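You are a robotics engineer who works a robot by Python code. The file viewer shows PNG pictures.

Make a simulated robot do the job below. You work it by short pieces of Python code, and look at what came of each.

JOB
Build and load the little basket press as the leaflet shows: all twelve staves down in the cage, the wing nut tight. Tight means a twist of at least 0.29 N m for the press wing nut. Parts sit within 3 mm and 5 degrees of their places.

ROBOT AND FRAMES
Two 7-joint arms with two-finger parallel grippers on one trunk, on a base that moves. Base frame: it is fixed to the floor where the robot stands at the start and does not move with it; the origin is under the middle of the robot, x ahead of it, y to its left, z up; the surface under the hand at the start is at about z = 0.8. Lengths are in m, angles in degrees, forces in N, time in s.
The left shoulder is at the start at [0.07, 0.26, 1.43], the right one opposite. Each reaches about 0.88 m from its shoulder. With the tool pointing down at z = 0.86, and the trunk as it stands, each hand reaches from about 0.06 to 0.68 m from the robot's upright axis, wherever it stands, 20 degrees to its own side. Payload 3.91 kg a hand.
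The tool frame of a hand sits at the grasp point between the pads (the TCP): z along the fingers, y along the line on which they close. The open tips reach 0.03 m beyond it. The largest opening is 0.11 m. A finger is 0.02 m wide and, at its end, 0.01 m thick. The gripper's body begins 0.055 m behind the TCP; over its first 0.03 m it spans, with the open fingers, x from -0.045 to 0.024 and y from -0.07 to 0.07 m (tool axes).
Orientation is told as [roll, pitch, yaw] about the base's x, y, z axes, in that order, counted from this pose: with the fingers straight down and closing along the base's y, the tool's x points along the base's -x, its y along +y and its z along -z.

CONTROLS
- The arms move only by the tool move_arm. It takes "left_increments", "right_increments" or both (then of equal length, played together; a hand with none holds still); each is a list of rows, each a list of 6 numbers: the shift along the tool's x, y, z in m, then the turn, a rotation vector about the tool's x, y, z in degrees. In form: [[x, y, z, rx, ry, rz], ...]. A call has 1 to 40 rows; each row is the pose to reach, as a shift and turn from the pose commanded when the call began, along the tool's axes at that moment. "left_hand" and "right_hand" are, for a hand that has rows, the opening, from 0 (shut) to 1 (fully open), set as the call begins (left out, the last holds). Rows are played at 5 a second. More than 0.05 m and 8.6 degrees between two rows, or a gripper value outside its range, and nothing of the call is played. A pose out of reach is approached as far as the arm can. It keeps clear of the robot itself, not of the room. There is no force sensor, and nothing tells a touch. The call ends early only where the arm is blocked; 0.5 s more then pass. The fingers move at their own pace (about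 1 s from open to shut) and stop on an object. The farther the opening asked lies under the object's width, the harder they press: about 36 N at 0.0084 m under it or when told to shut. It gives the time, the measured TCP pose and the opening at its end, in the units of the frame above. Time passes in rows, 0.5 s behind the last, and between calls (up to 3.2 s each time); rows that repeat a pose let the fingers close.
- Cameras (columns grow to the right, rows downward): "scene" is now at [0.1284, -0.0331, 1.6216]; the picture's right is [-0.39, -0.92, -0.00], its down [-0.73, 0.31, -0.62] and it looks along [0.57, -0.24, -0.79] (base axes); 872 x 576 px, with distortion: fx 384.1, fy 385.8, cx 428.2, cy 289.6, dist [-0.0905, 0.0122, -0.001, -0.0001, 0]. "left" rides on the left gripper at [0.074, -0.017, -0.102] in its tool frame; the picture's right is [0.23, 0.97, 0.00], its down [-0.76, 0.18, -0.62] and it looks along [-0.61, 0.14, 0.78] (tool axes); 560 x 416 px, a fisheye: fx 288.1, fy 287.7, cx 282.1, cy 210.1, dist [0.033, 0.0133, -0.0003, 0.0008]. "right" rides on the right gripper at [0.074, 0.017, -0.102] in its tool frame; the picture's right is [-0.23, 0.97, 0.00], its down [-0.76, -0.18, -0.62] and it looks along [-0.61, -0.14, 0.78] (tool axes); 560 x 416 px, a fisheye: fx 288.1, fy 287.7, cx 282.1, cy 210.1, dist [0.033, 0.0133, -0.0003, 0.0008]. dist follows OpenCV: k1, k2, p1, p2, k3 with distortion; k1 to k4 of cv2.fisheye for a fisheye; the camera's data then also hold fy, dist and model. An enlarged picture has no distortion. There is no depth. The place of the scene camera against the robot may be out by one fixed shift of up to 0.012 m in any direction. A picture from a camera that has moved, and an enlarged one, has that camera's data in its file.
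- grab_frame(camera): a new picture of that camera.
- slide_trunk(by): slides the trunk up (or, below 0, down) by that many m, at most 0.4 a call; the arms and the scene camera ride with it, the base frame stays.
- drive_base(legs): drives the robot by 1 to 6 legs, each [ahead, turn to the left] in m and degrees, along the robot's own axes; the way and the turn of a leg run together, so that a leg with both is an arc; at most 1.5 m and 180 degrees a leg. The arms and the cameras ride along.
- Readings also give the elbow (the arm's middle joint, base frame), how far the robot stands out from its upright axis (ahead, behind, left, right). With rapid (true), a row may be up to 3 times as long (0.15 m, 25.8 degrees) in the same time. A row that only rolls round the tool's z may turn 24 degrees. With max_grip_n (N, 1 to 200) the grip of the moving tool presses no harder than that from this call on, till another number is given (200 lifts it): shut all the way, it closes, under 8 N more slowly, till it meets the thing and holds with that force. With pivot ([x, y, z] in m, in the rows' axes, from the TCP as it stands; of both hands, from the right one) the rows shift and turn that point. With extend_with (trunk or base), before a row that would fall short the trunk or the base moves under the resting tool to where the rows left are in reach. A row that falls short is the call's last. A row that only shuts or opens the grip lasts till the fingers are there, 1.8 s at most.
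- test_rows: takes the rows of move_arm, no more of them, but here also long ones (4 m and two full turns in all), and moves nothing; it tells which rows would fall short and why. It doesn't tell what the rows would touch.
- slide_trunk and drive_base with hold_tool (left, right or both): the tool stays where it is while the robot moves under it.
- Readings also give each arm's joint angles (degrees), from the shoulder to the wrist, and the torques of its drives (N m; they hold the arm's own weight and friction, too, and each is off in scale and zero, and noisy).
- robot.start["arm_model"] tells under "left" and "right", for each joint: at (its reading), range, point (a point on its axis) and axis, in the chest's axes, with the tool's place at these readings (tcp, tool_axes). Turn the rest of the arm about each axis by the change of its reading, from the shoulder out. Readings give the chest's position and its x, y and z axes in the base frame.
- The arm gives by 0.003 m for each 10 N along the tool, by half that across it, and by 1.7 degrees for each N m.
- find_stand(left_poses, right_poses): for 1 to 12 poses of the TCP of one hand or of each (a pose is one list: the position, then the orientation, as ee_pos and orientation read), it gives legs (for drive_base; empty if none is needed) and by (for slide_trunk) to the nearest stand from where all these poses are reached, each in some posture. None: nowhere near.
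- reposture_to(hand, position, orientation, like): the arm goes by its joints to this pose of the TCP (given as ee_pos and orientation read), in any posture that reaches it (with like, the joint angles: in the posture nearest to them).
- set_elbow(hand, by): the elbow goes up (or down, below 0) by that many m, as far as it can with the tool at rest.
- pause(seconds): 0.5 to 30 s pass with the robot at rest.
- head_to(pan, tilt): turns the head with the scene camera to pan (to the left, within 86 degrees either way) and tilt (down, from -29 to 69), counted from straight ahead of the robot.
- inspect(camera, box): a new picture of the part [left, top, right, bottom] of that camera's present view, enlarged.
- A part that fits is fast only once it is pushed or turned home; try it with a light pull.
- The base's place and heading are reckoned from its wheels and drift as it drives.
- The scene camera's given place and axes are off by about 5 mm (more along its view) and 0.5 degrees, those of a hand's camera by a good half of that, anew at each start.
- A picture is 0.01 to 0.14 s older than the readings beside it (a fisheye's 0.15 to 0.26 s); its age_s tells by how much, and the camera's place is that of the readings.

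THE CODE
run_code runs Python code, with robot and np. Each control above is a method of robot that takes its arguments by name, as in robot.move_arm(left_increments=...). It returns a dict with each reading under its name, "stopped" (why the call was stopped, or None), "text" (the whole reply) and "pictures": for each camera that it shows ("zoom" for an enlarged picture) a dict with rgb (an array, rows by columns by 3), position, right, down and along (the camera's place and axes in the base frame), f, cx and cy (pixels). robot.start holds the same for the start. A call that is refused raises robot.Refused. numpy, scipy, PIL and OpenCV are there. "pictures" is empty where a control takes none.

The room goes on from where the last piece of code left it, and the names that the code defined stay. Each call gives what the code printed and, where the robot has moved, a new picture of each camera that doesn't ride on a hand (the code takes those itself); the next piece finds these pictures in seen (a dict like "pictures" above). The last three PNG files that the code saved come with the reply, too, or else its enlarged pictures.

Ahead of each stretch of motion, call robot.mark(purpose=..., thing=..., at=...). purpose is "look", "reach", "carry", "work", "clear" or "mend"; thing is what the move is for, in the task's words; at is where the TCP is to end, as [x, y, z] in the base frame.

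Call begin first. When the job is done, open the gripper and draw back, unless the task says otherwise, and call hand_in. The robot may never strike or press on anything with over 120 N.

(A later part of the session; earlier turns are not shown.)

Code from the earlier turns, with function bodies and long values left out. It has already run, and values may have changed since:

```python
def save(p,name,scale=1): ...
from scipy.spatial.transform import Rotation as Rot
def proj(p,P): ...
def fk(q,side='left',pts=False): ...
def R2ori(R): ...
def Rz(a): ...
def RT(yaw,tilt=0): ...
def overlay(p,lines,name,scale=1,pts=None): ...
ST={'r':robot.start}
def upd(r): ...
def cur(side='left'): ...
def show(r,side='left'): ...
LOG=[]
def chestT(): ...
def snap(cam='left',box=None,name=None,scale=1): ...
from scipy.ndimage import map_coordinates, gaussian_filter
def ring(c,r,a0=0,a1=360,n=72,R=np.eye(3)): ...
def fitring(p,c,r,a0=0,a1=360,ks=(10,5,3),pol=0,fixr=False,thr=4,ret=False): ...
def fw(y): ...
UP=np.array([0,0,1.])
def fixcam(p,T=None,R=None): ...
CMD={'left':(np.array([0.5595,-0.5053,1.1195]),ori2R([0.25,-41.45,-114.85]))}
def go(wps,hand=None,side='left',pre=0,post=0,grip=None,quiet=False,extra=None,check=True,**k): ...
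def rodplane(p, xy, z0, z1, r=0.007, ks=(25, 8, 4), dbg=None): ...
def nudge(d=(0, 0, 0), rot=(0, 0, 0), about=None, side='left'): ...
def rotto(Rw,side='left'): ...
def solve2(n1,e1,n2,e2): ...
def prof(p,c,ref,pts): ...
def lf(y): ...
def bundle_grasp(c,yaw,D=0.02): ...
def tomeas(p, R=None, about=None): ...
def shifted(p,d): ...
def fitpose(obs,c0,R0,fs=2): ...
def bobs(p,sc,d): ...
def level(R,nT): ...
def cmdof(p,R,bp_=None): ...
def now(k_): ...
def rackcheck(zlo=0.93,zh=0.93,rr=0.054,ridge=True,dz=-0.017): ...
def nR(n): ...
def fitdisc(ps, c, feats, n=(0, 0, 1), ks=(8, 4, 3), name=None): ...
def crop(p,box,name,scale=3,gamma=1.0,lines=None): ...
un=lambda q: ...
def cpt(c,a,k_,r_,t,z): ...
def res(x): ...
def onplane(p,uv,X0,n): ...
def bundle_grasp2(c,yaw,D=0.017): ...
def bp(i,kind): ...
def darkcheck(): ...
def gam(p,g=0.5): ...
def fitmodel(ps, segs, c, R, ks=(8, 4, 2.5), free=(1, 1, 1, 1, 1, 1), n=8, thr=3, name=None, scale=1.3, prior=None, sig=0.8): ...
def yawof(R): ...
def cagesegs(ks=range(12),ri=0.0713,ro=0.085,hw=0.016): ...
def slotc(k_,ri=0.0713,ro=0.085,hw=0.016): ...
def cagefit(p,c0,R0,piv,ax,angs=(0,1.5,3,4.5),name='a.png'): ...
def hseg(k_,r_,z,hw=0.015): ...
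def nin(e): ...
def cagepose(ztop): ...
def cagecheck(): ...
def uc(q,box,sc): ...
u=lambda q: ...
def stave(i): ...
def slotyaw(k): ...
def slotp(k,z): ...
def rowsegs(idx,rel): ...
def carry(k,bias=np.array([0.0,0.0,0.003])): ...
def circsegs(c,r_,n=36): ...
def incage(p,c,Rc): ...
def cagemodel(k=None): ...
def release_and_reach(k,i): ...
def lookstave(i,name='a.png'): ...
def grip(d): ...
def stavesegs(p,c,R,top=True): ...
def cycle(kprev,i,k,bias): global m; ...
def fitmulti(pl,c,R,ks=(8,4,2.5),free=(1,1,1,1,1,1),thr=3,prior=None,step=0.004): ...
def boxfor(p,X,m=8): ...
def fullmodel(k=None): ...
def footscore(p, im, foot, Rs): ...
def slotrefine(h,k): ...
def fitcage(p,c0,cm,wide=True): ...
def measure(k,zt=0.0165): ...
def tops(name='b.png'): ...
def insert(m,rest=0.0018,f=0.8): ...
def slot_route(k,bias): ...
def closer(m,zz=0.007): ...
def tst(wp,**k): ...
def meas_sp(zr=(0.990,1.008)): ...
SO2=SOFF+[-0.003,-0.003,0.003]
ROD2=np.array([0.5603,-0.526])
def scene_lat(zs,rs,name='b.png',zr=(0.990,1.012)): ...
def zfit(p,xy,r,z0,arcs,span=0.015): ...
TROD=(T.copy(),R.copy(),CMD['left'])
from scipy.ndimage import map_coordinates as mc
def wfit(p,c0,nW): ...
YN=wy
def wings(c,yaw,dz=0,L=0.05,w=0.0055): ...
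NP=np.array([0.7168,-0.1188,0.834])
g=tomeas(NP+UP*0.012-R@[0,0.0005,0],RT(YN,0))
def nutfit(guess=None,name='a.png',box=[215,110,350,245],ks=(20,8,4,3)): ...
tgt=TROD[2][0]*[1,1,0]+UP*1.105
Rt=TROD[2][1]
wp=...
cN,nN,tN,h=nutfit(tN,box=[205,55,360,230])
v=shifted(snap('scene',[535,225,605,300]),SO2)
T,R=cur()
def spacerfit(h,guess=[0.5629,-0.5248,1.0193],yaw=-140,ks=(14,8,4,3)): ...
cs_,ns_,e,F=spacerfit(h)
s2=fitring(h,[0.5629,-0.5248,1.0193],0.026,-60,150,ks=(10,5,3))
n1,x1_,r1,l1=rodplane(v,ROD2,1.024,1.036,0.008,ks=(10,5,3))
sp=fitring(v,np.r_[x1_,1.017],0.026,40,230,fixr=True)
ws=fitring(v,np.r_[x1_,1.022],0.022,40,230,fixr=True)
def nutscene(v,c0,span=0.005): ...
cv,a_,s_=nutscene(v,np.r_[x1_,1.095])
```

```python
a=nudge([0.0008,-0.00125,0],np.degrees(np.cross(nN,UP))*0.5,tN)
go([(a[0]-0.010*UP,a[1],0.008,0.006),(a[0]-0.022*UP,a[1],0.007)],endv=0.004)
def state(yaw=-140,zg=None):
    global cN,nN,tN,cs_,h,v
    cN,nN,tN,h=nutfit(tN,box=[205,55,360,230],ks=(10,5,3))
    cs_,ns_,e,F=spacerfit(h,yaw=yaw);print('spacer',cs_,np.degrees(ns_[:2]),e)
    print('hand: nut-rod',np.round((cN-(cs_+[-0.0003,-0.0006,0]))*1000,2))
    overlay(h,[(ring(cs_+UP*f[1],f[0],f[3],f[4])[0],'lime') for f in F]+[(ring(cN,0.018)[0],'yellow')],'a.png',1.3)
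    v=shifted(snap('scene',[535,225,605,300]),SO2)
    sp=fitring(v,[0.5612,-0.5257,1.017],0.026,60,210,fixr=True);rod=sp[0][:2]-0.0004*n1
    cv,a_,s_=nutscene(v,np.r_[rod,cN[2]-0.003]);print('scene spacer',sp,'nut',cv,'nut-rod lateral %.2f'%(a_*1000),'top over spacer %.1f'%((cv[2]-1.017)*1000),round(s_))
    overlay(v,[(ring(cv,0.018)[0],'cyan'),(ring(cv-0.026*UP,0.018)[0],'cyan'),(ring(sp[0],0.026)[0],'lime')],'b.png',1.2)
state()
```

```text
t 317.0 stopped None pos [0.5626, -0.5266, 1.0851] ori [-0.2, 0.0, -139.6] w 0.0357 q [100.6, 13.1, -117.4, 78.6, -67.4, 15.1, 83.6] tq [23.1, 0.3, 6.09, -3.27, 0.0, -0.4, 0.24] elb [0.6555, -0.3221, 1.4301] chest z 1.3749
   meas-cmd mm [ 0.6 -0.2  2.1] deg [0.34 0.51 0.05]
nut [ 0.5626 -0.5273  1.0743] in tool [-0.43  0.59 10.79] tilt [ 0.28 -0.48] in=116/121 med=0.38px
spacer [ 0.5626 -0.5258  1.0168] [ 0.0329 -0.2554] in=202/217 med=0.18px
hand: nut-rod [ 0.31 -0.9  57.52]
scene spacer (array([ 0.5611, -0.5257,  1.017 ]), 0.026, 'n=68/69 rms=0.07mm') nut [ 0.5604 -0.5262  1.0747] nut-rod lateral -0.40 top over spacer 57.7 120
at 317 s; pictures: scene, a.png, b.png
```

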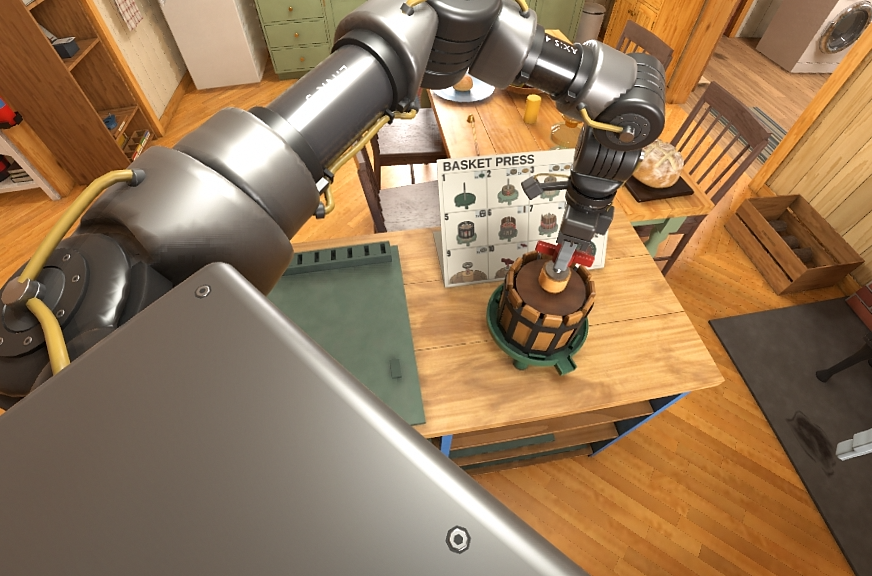

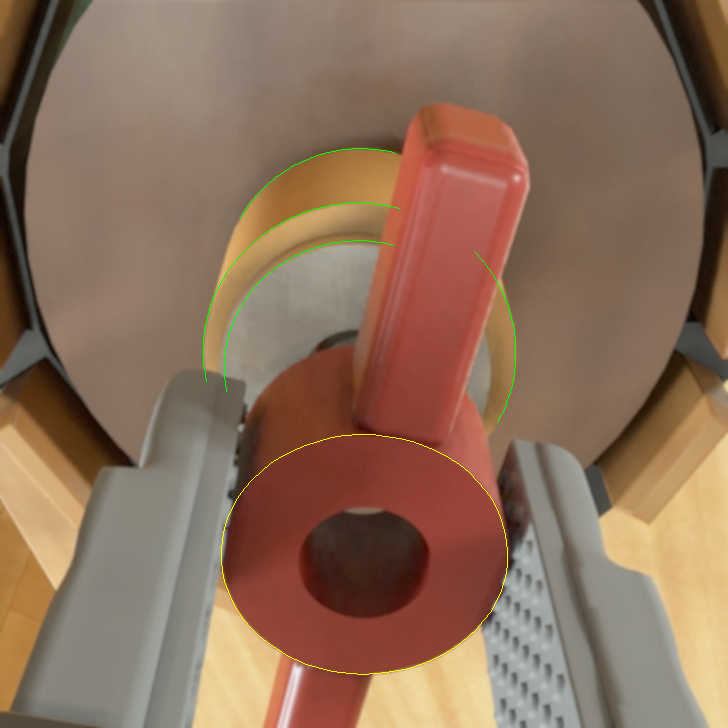

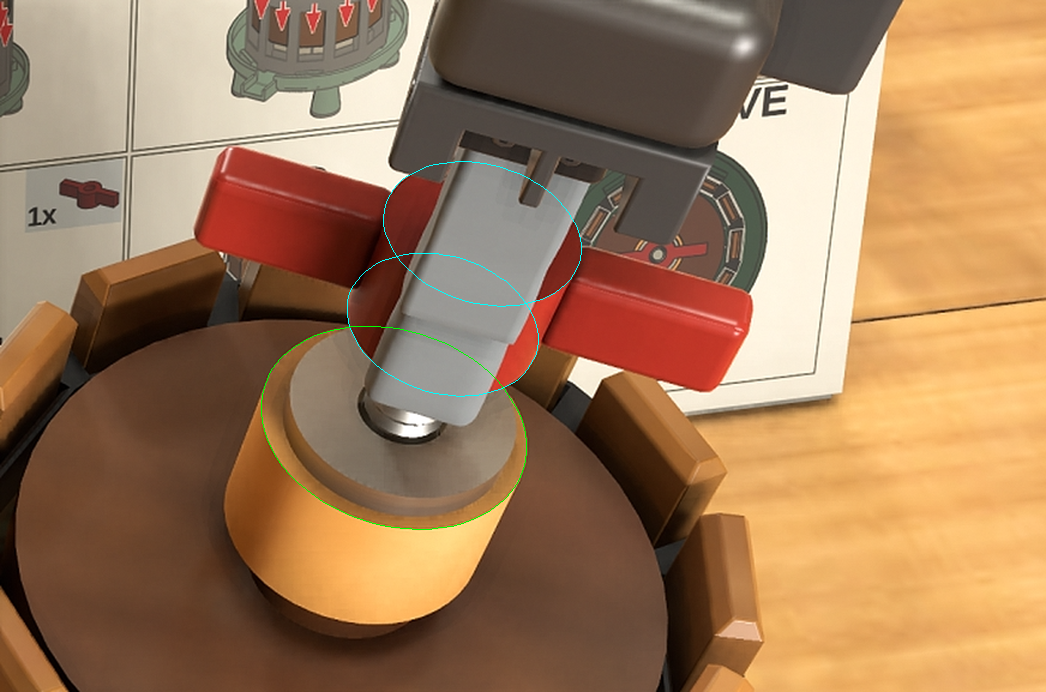

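```python
a=nudge([-0.0001,0.0007,0]);go([(a[0]-0.007*UP,a[1],0.002)],endv=0.002)
state()
```

```text
t 318.2 stopped None pos [0.5631, -0.5236, 1.0805] ori [-0.1, 0.0, -139.6] w 0.0357 q [100.0, 13.2, -117.4, 78.7, -67.0, 14.4, 83.6] tq [23.06, 0.84, 6.42, -2.76, 0.05, -0.36, 0.31] elb [0.655, -0.3194, 1.4245] chest z 1.3749
   meas-cmd mm [1.2 2.1 4.5] deg [0.27 0.45 0.05]
nut [ 0.5632 -0.5243  1.0698] in tool [-0.39  0.58 10.72] tilt [ 0.32 -0.52] in=116/122 med=0.28px
spacer [ 0.5626 -0.5236  1.0189] [ 0.0784 -0.2302] in=196/211 med=0.17px
hand: nut-rod [ 0.87 -0.05 50.86]
scene spacer (array([ 0.5611, -0.5256,  1.017 ]), 0.026, 'n=69/69 rms=0.06mm') nut [ 0.5611 -0.5256  1.0672] nut-rod lateral 0.40 top over spacer 50.2 123
at 318 s; pictures: scene, a.png, b.png
```

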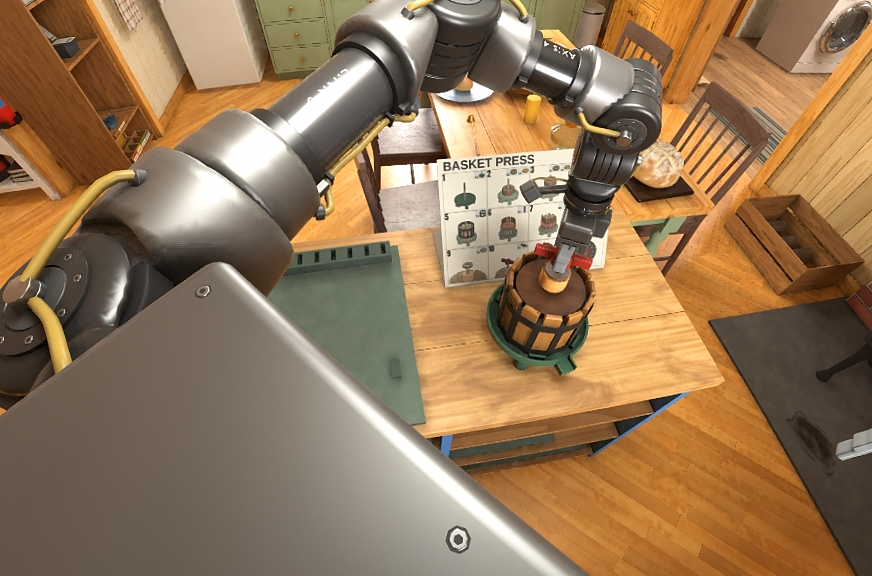

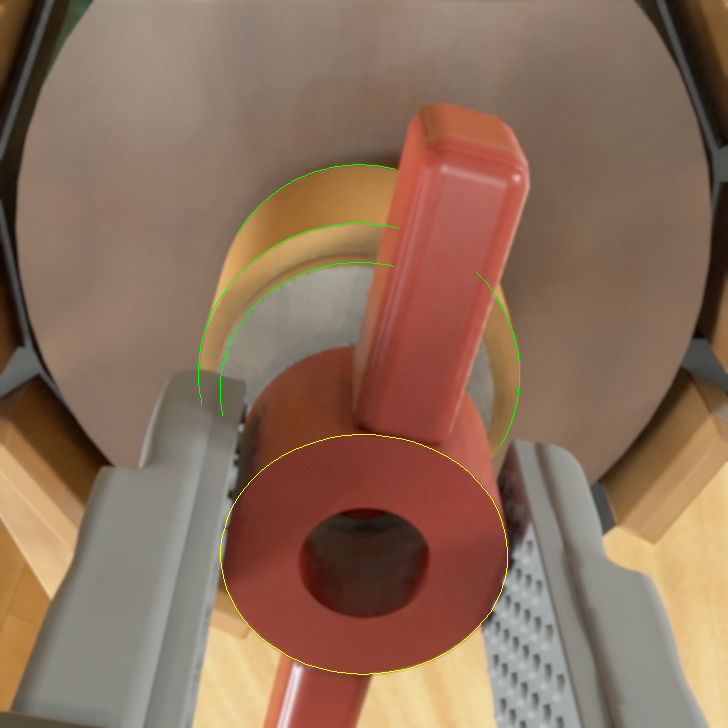

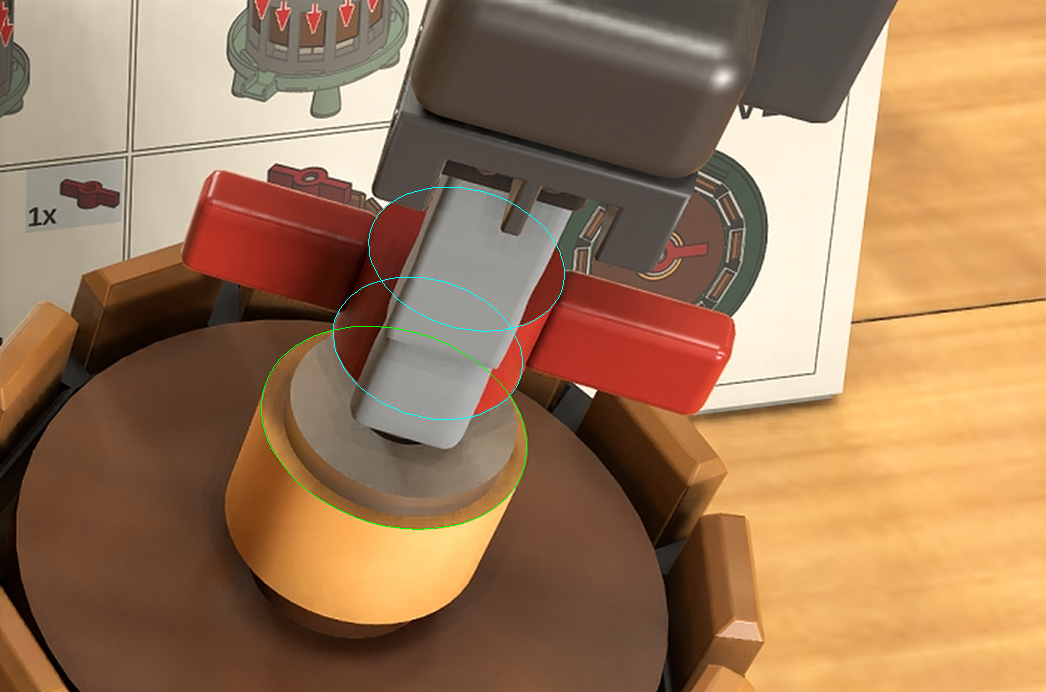

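```python
a=nudge([-0.0004,0.0,0]);go([(a[0]-0.003*UP,a[1],0.0015)],endv=0.0015)
state()
```

```text
t 319.0 stopped None pos [0.5615, -0.5252, 1.0767] ori [-0.1, 0.0, -139.6] w 0.0357 q [99.7, 13.1, -117.5, 78.4, -66.9, 14.2, 83.5] tq [23.63, 1.48, 4.93, -3.74, -0.59, -0.84, 0.29] elb [0.6552, -0.3179, 1.4258] chest z 1.3749
   meas-cmd mm [-0.   0.5  3.7] deg [0.27 0.45 0.05]
nut [ 0.5615 -0.5259  1.0657] in tool [-0.49  0.56 10.98] tilt [ 0.29 -0.34] in=117/122 med=0.28px
spacer [ 0.5616 -0.5249  1.0185] [-0.0272 -0.2025] in=197/213 med=0.21px
hand: nut-rod [ 0.22 -0.44 47.25]
scene spacer (array([ 0.561 , -0.5257,  1.017 ]), 0.026, 'n=69/70 rms=0.06mm') nut [ 0.5607 -0.5259  1.0652] nut-rod lateral 0.00 top over spacer 48.2 121
at 319 s; pictures: scene, a.png, b.png
```

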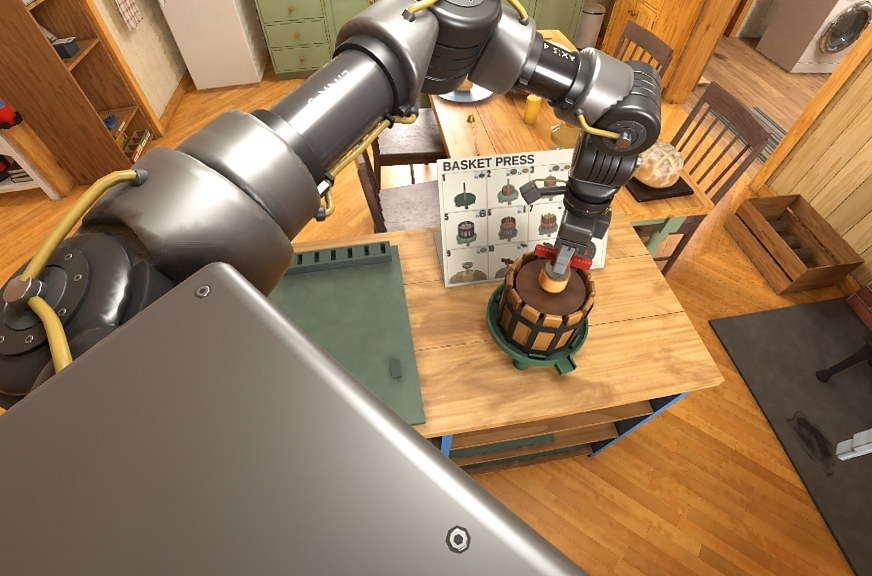

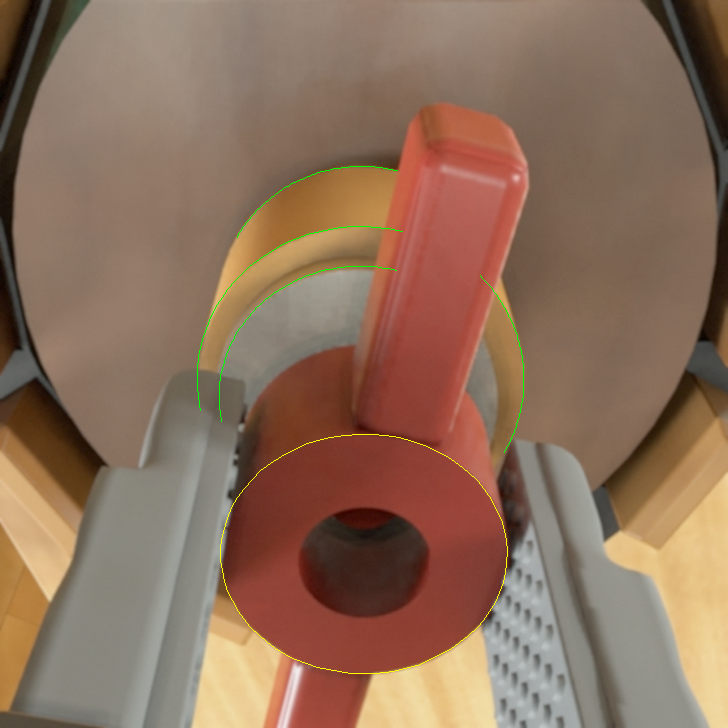

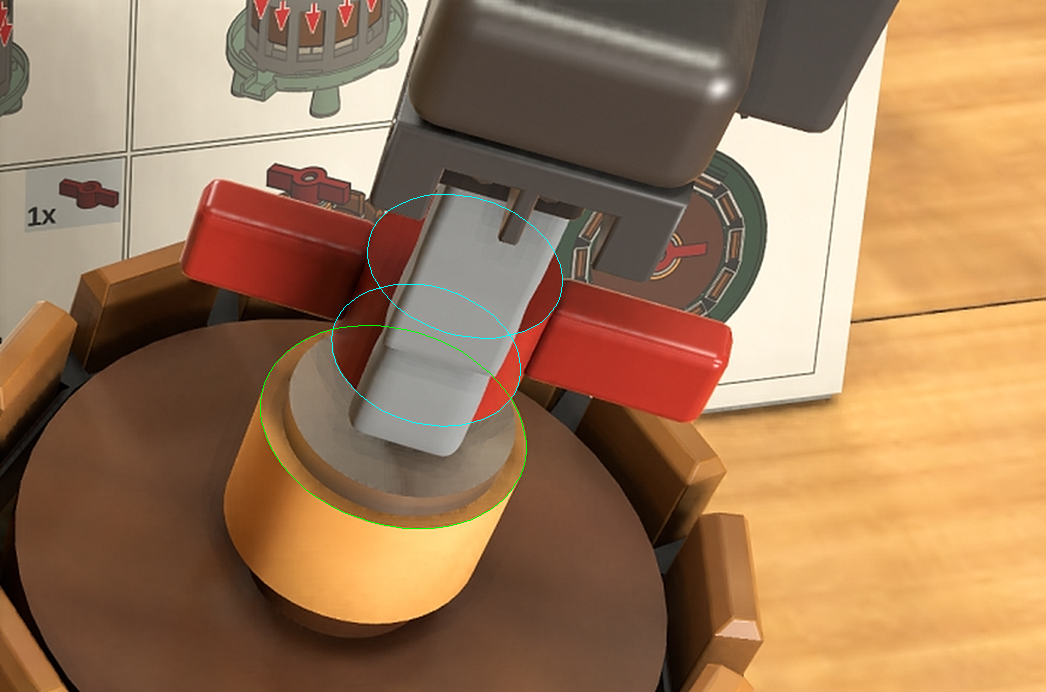

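```python
def jac(off=0.03):
    q=np.array(ST['r']['left_joint angles']);T,Rq,PP,AXs=fk(q,'left',True);c,Rc=chestT()
    P=T+Rq@[0,0,off];return np.c_[np.cross(AXs,P-PP)@Rc.T,AXs@Rc.T]
SIG=np.array([0.8,0.6,0.35,0.25,0.08,0.07,0.05])
def force(t0,tz=False):
    J=jac();dt=np.array(ST['r']['left_joint torques'])-t0;A=-J[:,[0,1,2,5]]
    x,*_=np.linalg.lstsq(A/SIG[:,None],dt/SIG,rcond=None);return np.round(x,2),np.round((A@x-dt)/SIG,1)
TQ0=np.mean([[23.1,0.3,6.09,-3.27,0.0,-0.4,0.24],[23.06,0.84,6.42,-2.76,0.05,-0.36,0.31],[22.09,0.27,5.95,-3.05,0.0,-0.24,0.27],[22.45,1.27,5.93,-2.96,-0.01,-0.34,0.19]],0)
print(TQ0,force(TQ0))
print(ST['r']['text'])
```

```text
[22.675   0.67    6.0975 -3.01    0.01   -0.335   0.2525] (array([-3.03,  0.07, -0.18, -0.03]), array([-0.6,  1.1,  0.5, -0.1,  0.1,  0.1, -0.1]))
time_s: 319.0
left_ee_pos: [0.5615, -0.5252, 1.0767]
left_orientation: [-0.1, 0.0, -139.6]
left_width: 0.0357
left_joint angles: [99.7, 13.1, -117.5, 78.4, -66.9, 14.2, 83.5]
left_joint torques: [23.63, 1.48, 4.93, -3.74, -0.59, -0.84, 0.29]
left_elbow: [0.6552, -0.3179, 1.4258]
right_ee_pos: [0.0604, -0.6522, 1.1216]
right_orientation: [-0.1, 0.0, -67.2]
right_width: 0.11
right_joint angles: [99.9, 47.4, -103.3, 101.3, -82.8, 5.4, 143.4]
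right_joint torques: [19.24, -2.04, 6.13, 1.69, 0.07, -0.19, -0.42]
right_elbow: [-0.1525, -0.5541, 1.4163]
left joints allow a turn about the tool's z of: [270.0, -90.0]
trunk travel left (down, up): [-0.883, 0.057]
robot x, y, heading: [0.1911, -0.0305, -67.1]
stands out: [0.655, 0.284, 0.399, 0.595]
chest position: [0.1904, -0.0381, 1.3749]
chest axes: [[0.3882, -0.9216, -0.0003], [0.9216, 0.3882, 0.0003], [-0.0001, -0.0004, 1.0]]
head pan, tilt: [40.0, 54.0]
at 319 s; pictures: none, as the robot has not moved
```

```python
a=nudge([-0.0005,0.0,0]);go([(a[0]-0.003*UP,a[1],0.0015)],endv=0.0015)
print(force(TQ0));state()
```

```text
t 319.7 stopped None pos [0.5615, -0.5252, 1.0767] ori [-0.1, 0.0, -139.6] w 0.0357 q [99.6, 13.1, -117.5, 78.4, -66.9, 14.2, 83.4] tq [19.74, 0.53, 4.23, -2.82, -0.32, -0.44, 0.28] elb [0.6552, -0.3179, 1.4258] chest z 1.375
   meas-cmd mm [0.5 0.5 6.7] deg [0.27 0.45 0.05]
(array([-1.09, -0.46,  5.83, -0.03]), array([-0.2,  1. ,  0.3,  0.3,  0.1, -0. ,  0. ]))
nut [ 0.5615 -0.5258  1.0659] in tool [-0.4   0.53 10.84] tilt [ 0.23 -0.45] in=118/122 med=0.28px
spacer [ 0.5615 -0.5249  1.0184] [-0.0122 -0.2387] in=201/215 med=0.20px
hand: nut-rod [ 0.28 -0.35 47.49]
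scene spacer (array([ 0.5611, -0.5256,  1.017 ]), 0.026, 'n=69/69 rms=0.07mm') nut [ 0.5608 -0.5258  1.0651] nut-rod lateral 0.00 top over spacer 48.1 121
at 320 s; pictures: scene, a.png, b.png
```

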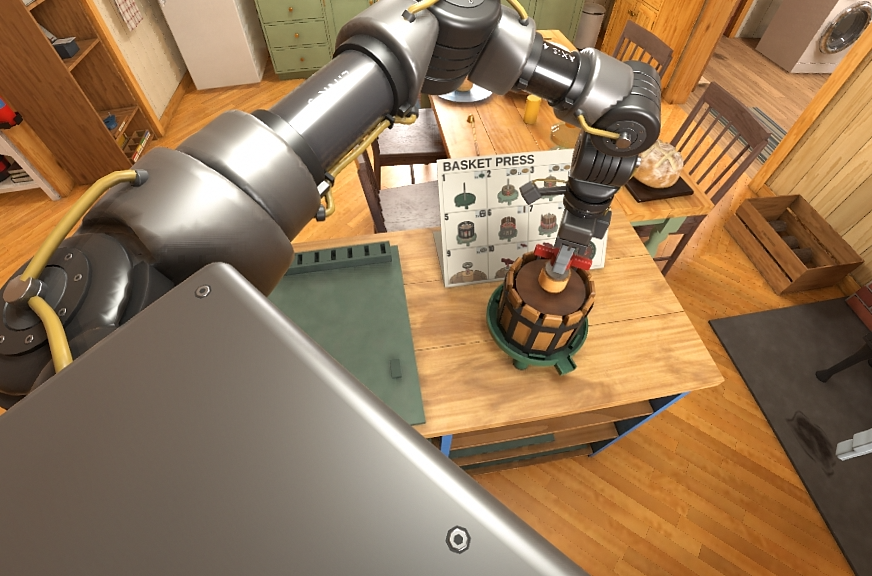

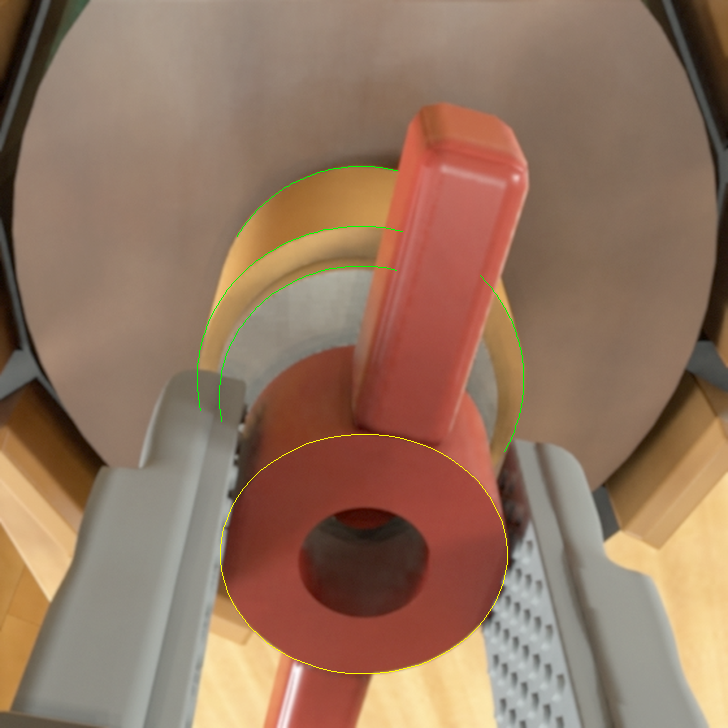

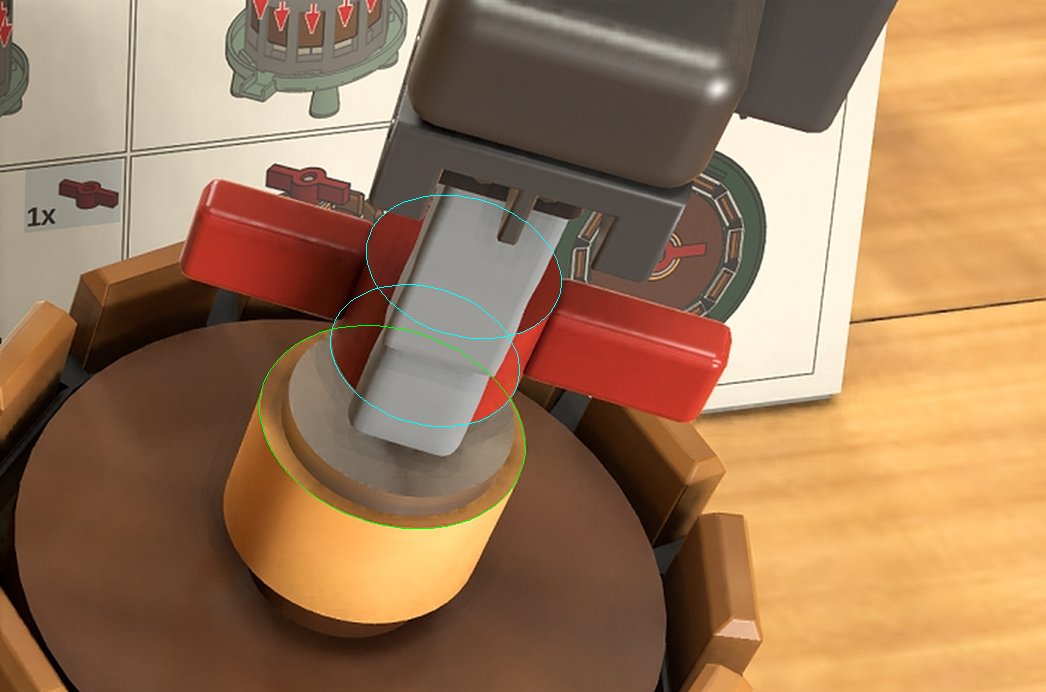

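```python
def prof(total,step):
    n=int(np.ceil(abs(total)/step))+2
    while True:
        w=np.minimum(1,np.minimum(np.arange(1,n+1),np.arange(n,0,-1))/2.5)
        if abs(total)*w.max()/w.sum()<=step: return np.cumsum(w)/w.sum()
        n+=1
def turn(deg,dz,step=20,hand=None,pre=0,dxy=(0,0)):
    T,R=CMD['left'];d=R.T@np.array([dxy[0],dxy[1],0])+[0,0,dz];f=prof(deg,step)
    rows=[[0.]*6]*pre+[[float(x) for x in np.r_[d*s,0,0,deg*s]] for s in f]
    a=dict(left_increments=rows)
    if hand is not None: a['left_hand']=float(hand)
    r=upd(robot.move_arm(**a));CMD['left']=(T+R@d,R@Rot.from_rotvec([0,0,np.radians(deg)]).as_matrix());LOG.append(r['text'])
    show(r,'left');c=cur();print('   meas-cmd mm',np.round((c[0]-CMD['left'][0])*1000,1),'deg',np.round(np.degrees(Rot.from_matrix(c[1]@CMD['left'][1].T).as_rotvec()),2),'F',force(TQ0)[0])
    if r['stopped'] or 'out of reach' in r['text']: print(r['text']);raise RuntimeError('stopped')
T,R=CMD['left'];rows=[[0,0,0.002*s,0,0,250*s] for s in np.linspace(0.1,1,10)]
print(robot.test_rows(left_increments=[[float(x) for x in r_] for r_ in rows])['text'])
robot.mark(purpose='work',thing='wing nut',at=list(cur()[0]-0.0027*UP))
try: turn(245,0.0015,step=16)
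except robot.Refused as e_: print('refused',e_);turn(245,0.0015,step=8.5)
v=shifted(snap('scene',[525,225,615,300]),SO2);save(v,'b.png',1.2)
cN,nN,tN,h=nutfit(tN,box=[205,55,360,230],ks=(10,5,3))
cs_,ns_,e,F=spacerfit(h,yaw=-385);print('spacer',cs_,e,'nut-spacer',np.round((cN-cs_)*1000,2))
```

```text
every row is in reach
t 323.7 stopped None pos [0.5612, -0.5257, 1.0744] ori [-0.1, 0.0, -24.9] w 0.0357 q [105.4, 9.7, -131.0, 81.3, -53.8, 20.3, -155.0] tq [20.3, 0.69, 3.82, -3.43, -0.28, -0.04, 0.27] elb [0.6364, -0.3239, 1.4519] chest z 1.3749
   meas-cmd mm [0.2 0.  5.9] deg [ 0.1   0.43 -0.25] F [-0.55 -1.24  3.54 -0.04]
nut [ 0.5618 -0.5254  1.0636] in tool [-0.37  0.56 10.77] tilt [0.32 0.53] in=132/134 med=0.31px
spacer [ 0.5614 -0.5249  1.0184] in=188/219 med=0.14px nut-spacer [ 0.35 -0.42 45.18]
at 324 s; pictures: scene, b.png, a.png
```

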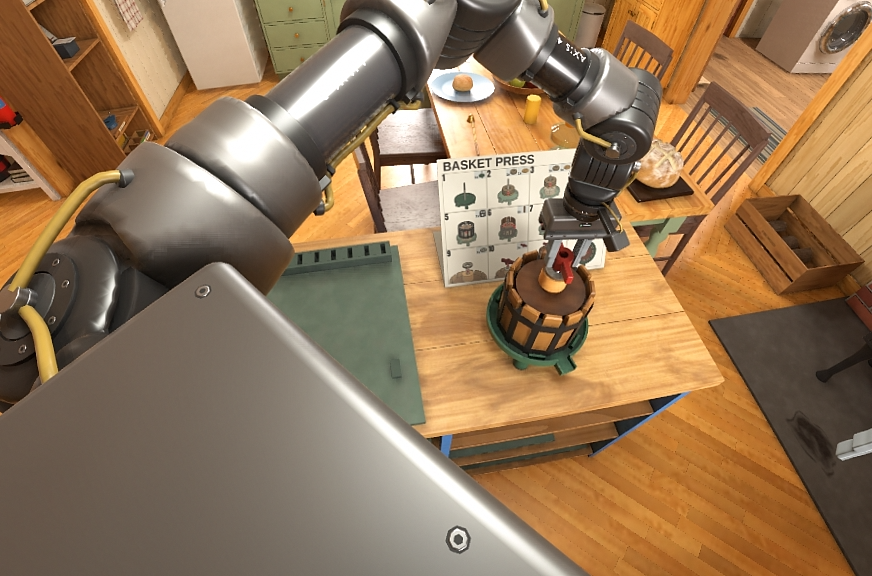

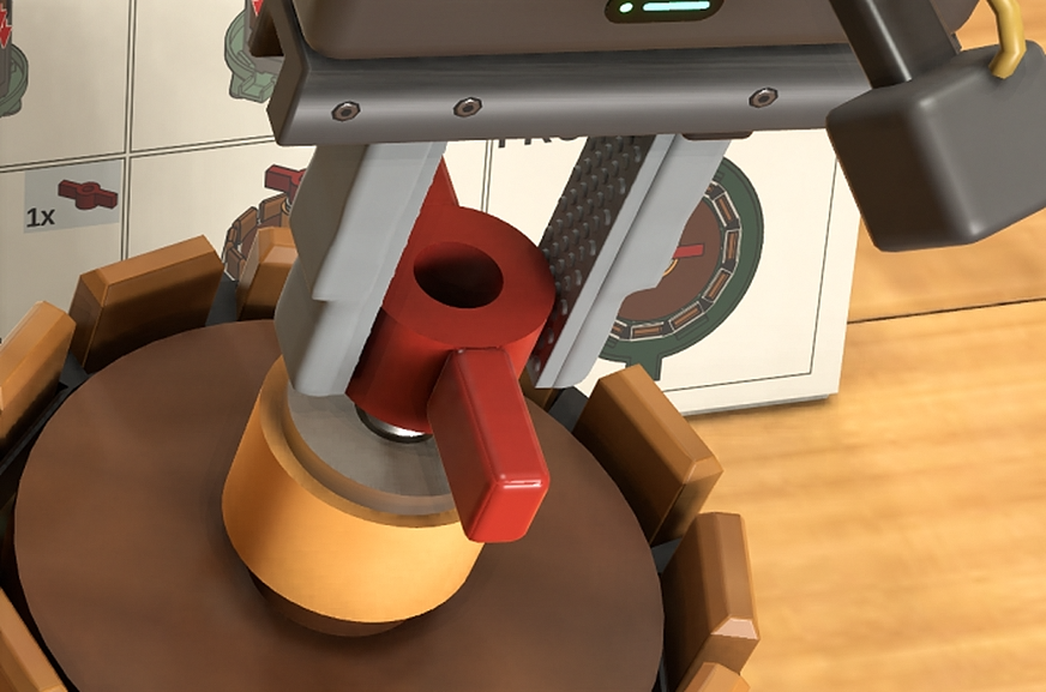

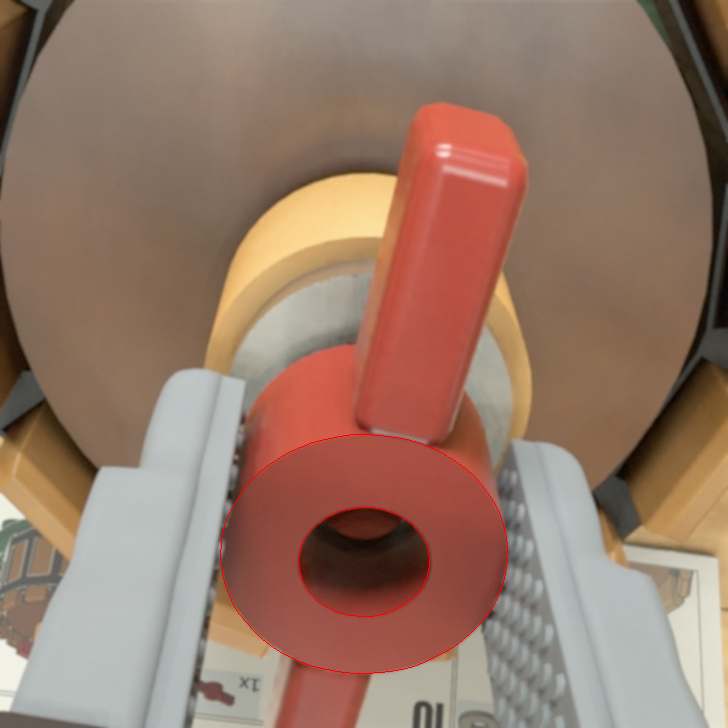

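```python
def back(B,dz=0.0,dxy=(0,0)):
    go([],hand=1.0,post=1,quiet=True);assert ST['r']['left_width']>0.107,ST['r']['left_width']
    turn(-B,dz,step=23,dxy=dxy)
back(210,-0.0018)
cN,nN,tN2,h=nutfit(tN,box=[205,55,360,230],ks=(16,8,4,3))
print(ST['r']['left joints allow a turn about the tool\'s z of'])
v=shifted(snap('scene',[525,225,615,300]),SO2);save(v,'b.png',1.2)
```

```text
t 327.5 stopped None pos [0.5625, -0.5259, 1.0752] ori [-0.1, 0.2, -174.9] w 0.1096 q [98.3, 13.4, -114.6, 77.4, -69.7, 12.6, 46.9] tq [21.49, 0.71, 5.51, -2.7, 0.07, -0.36, 0.28] elb [0.6581, -0.3225, 1.413] chest z 1.3708
   meas-cmd mm [ 1.5 -0.2  4.9] deg [ 0.31  0.19 -0.25] F [ 0.09  0.19  2.82 -0.02]
nut [ 0.5617 -0.5262  1.0655] in tool [-0.89  0.27  9.68] tilt [-0.48 -0.65] in=133/133 med=0.16px
[230.0, -130.0]
at 328 s; pictures: scene, a.png, b.png
```

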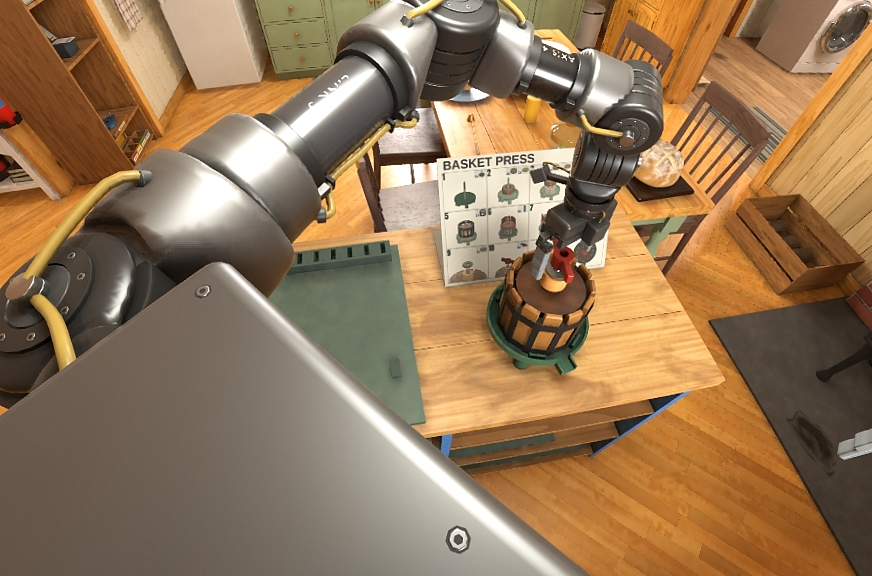

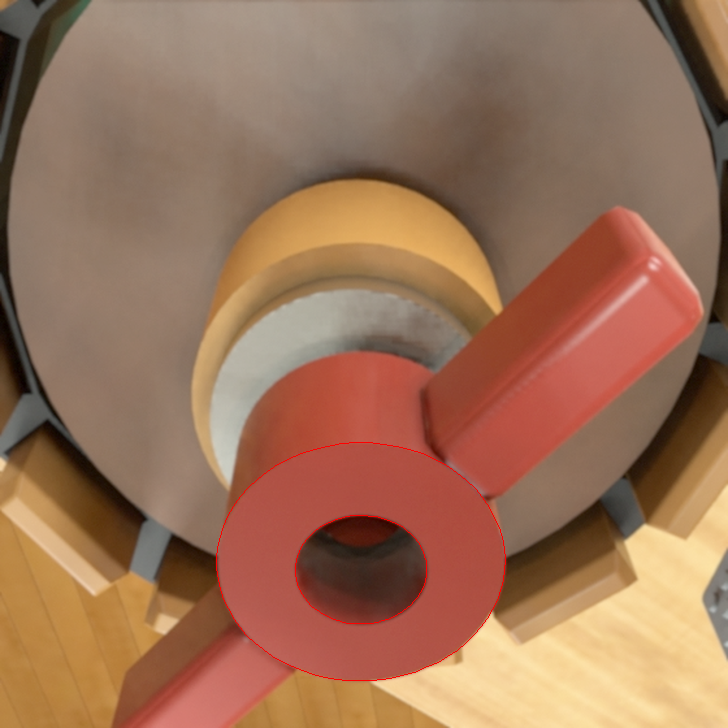

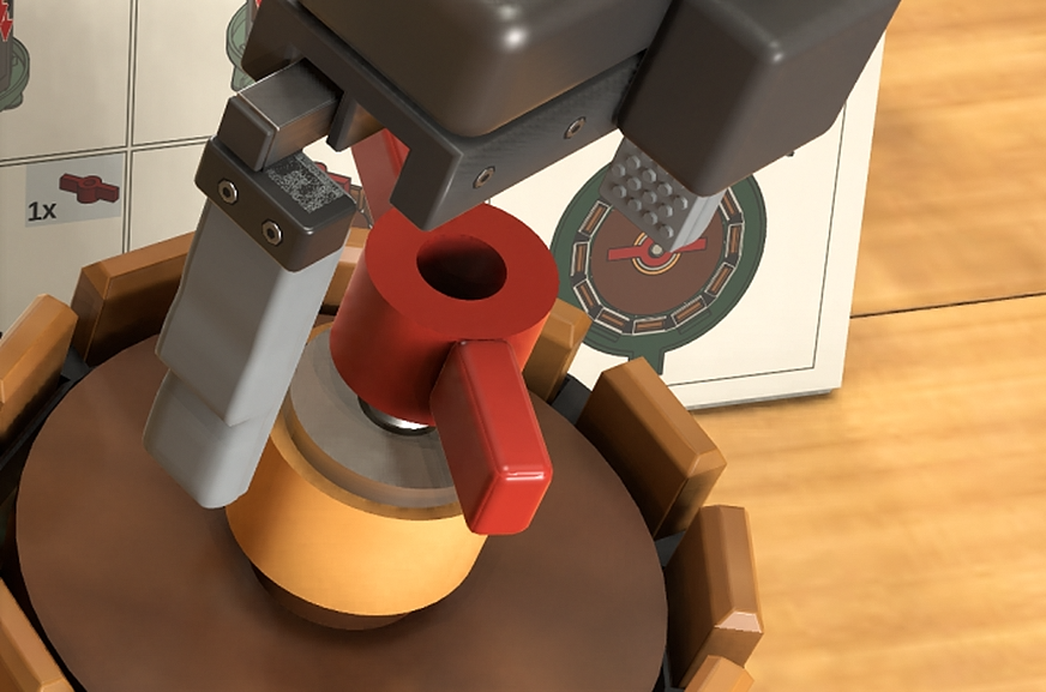

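```python
TOT=245
def gap(name='b.png'):
    v=shifted(snap('scene',[525,225,615,300]),SO2)
    w=fitring(v,[0.5609,-0.526,1.022],0.022,60,200,fixr=True);xy=w[0][:2]+[-0.0002,0.0003]
    g0=0.0168-0.004*TOT/360
    zt=zfit(v,xy,0.00825,1.048+g0,[(0,360)],0.003)
    overlay(v,[(ring(np.r_[xy,zt[0]],0.00825)[0],'cyan'),(ring(w[0],0.022)[0],'lime'),(ring(np.r_[xy,zt[0]-0.026],0.018,60,220)[0],'cyan')],name,1.2)
    print('  turned',TOT,'gap mm: scene %.1f'%((zt[0]-1.048)*1000),'by pitch %.1f'%(g0*1000),zt[1],w);return zt[0]-1.048
def stroke(deg,step=22):
    global TOT
    go([],hand=0,post=1,quiet=True);print('w',ST['r']['left_width']);assert 0.032<ST['r']['left_width']<0.038
    turn(deg,0.004*deg/360,step=step);TOT+=deg
def centre():
    global tN2
    cN,nN,tN2,h=nutfit(np.array([-0.0004,0.0005,0.010]),box=[205,55,360,230],ks=(16,8,4,3))
    T,R=cur();cs_,ns_,e,F=spacerfit(h,yaw=R2ori(R)[2]);print('  hand gap %.1f'%((cN[2]-cs_[2]-0.031)*1000),e)
    return tN2-[-0.0004,0.0005,0.010]
gap()
stroke(210);gap();back(300);e_=centre()
if np.linalg.norm(e_[:2])<0.0012:
    stroke(300);gap();back(240);e_=centre()
```

```text
turned 245 gap mm: scene 14.9 by pitch 14.1 46.3 (array([ 0.561, -0.526,  1.022]), 0.022, 'n=56/56 rms=0.04mm')
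w 0.0343
t 331.5 stopped None pos [0.5614, -0.5257, 1.0717] ori [0.0, 0.1, -25.0] w 0.0331 q [106.4, 9.1, -133.1, 81.9, -51.6, 21.4, -154.0] tq [21.87, 0.73, 3.45, -3.27, -0.86, 0.03, 0.26] elb [0.6335, -0.3257, 1.4557] chest z 1.3715
   meas-cmd mm [0.4 0.  3.7] deg [ 0.23  0.47 -0.35] F [-1.88 -2.88  0.71 -0.02]
  turned 455 gap mm: scene 12.5 by pitch 11.7 44.3 (array([ 0.561 , -0.5261,  1.022 ]), 0.022, 'n=51/52 rms=0.03mm')
t 336.3 stopped None pos [0.5629, -0.5234, 1.0716] ori [0.2, 0.1, -84.6] w 0.1096 q [96.5, 13.9, -112.0, 77.0, -71.6, 10.6, 136.2] tq [21.68, 0.16, 5.98, -2.57, -0.06, -0.36, 0.31] elb [0.6618, -0.3218, 1.408] chest z 1.3737
   meas-cmd mm [1.9 2.3 3.6] deg [0.31 0.19 0.05] F [ 0.03 -0.19  1.46 -0.04]
nut [ 0.5635 -0.5246  1.062 ] in tool [-1.25  0.41  9.57] tilt [ 0.16 -0.11] in=130/131 med=0.23px
  hand gap 11.8 in=171/182 med=0.14px
w 0.0351
t 341.2 stopped None pos [0.5614, -0.5252, 1.0674] ori [0.1, 0.1, -25.2] w 0.0351 q [105.2, 9.4, -131.4, 81.2, -53.4, 20.5, -155.2] tq [24.16, 1.9, 3.35, -5.26, -0.78, -0.85, 0.34] elb [0.6361, -0.3255, 1.4471] chest z 1.37
   meas-cmd mm [0.4 0.5 2.8] deg [ 0.32  0.43 -0.55] F [-4.19  0.47 -0.99 -0.11]
  turned 755 gap mm: scene 9.2 by pitch 8.4 44.3 (array([ 0.5611, -0.5261,  1.022 ]), 0.022, 'n=66/67 rms=0.05mm')
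t 345.2 stopped None pos [0.563, -0.5242, 1.0676] ori [0.2, 0.1, -144.7] w 0.1094 q [97.2, 13.8, -113.6, 77.5, -70.1, 11.2, 76.8] tq [22.2, 0.88, 6.04, -2.48, -0.07, -0.36, 0.33] elb [0.6592, -0.3197, 1.4054] chest z 1.3705
   meas-cmd mm [2.  1.5 3. ] deg [ 0.08  0.19 -0.05] F [-0.03 -0.24  0.91 -0.06]
nut [ 0.5635 -0.5254  1.0578] in tool [-0.29  1.23  9.83] tilt [ 0.34 -0.16] in=127/130 med=0.31px
  hand gap 8.4 in=173/180 med=0.17px
at 345 s; pictures: scene, b.png, a.png
```

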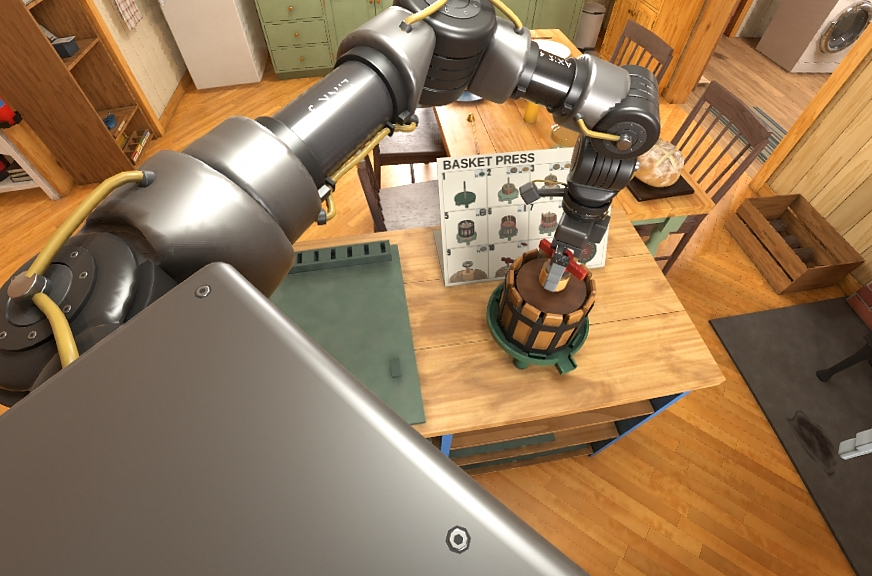

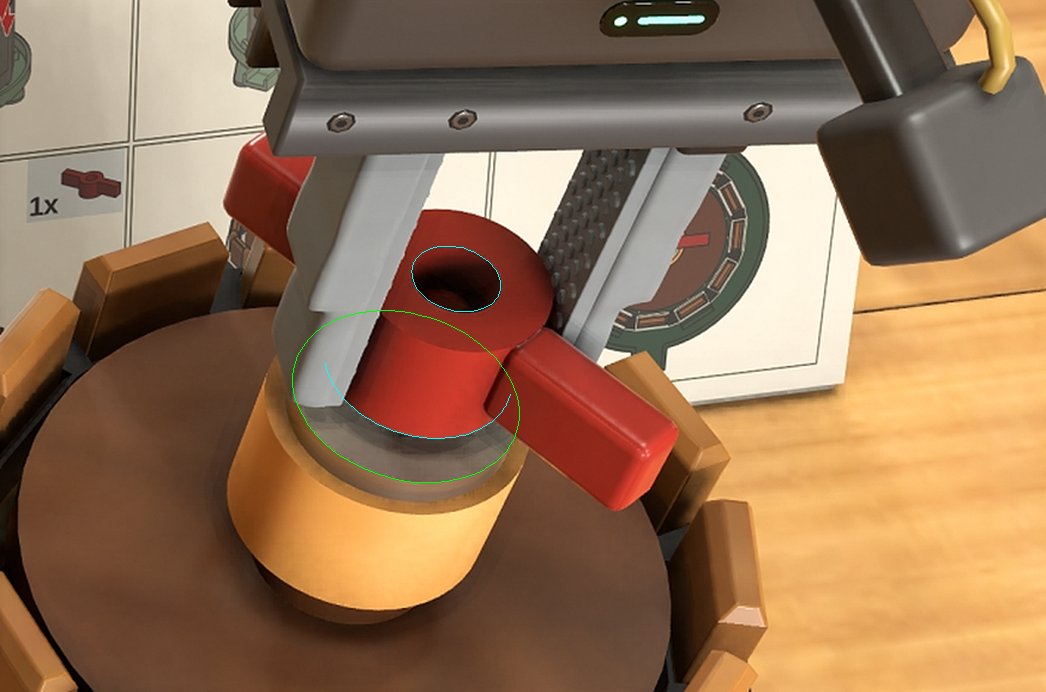

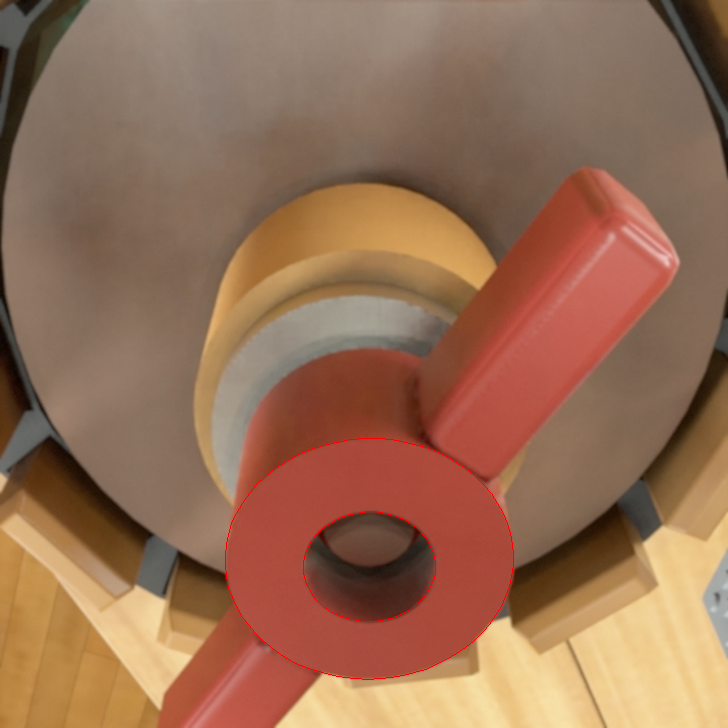

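```python
import cv2
def wingangle(t=None):
    T,R=cur();p=fixcam(snap('left',[150,30,420,260]));a=np.asarray(p['rgb'],float);M=(a[...,0]>1.7*a[...,1]+4)&(a[...,1]<1.22*a[...,2]+6)&(a[...,0]>50)
    t=np.array([-0.0004,0.0005,0.010]) if t is None else t;o=[]
    for r in np.arange(-50,50.1,0.5):
        K=np.zeros(M.shape,np.uint8)
        P=np.array([(x,y,z) for x in (0.02,0.0498) for y in (-0.0055,0.0055) for z in (0.0015,0.018)])@Rz(r).T+t
        cv2.fillConvexPoly(K,cv2.convexHull(np.round(proj(p,P@R.T+T)*8).astype(np.int32)),1,shift=3)
        o.append((M[K>0].mean(),r))
    o=np.array(o);b=o[:,0].max();r=o[o[:,0]>b-0.01,1].mean();print('  wing r %.1f'%r,'cover %.2f'%b);return r
r_=wingangle(tN2)
stroke(240);gap();r_=wingangle()
```

```text
wing r 24.5 cover 0.64
w 0.033
t 349.4 stopped None pos [0.5608, -0.5248, 1.064] ori [0.0, 0.0, -24.9] w 0.033 q [104.4, 9.6, -130.9, 80.8, -53.7, 19.8, -155.2] tq [23.19, 2.18, 3.92, -3.71, -0.46, -0.6, 0.29] elb [0.6364, -0.3262, 1.4466] chest z 1.373
   meas-cmd mm [-0.3  0.9  2. ] deg [ 0.19  0.38 -0.25] F [-2.42 -0.03  1.51 -0.04]
  turned 995 gap mm: scene 6.3 by pitch 5.7 41.9 (array([ 0.5609, -0.5262,  1.022 ]), 0.022, 'n=49/52 rms=0.09mm')
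  wing r 23.0 cover 0.60
at 349 s; pictures: scene, b.png
```

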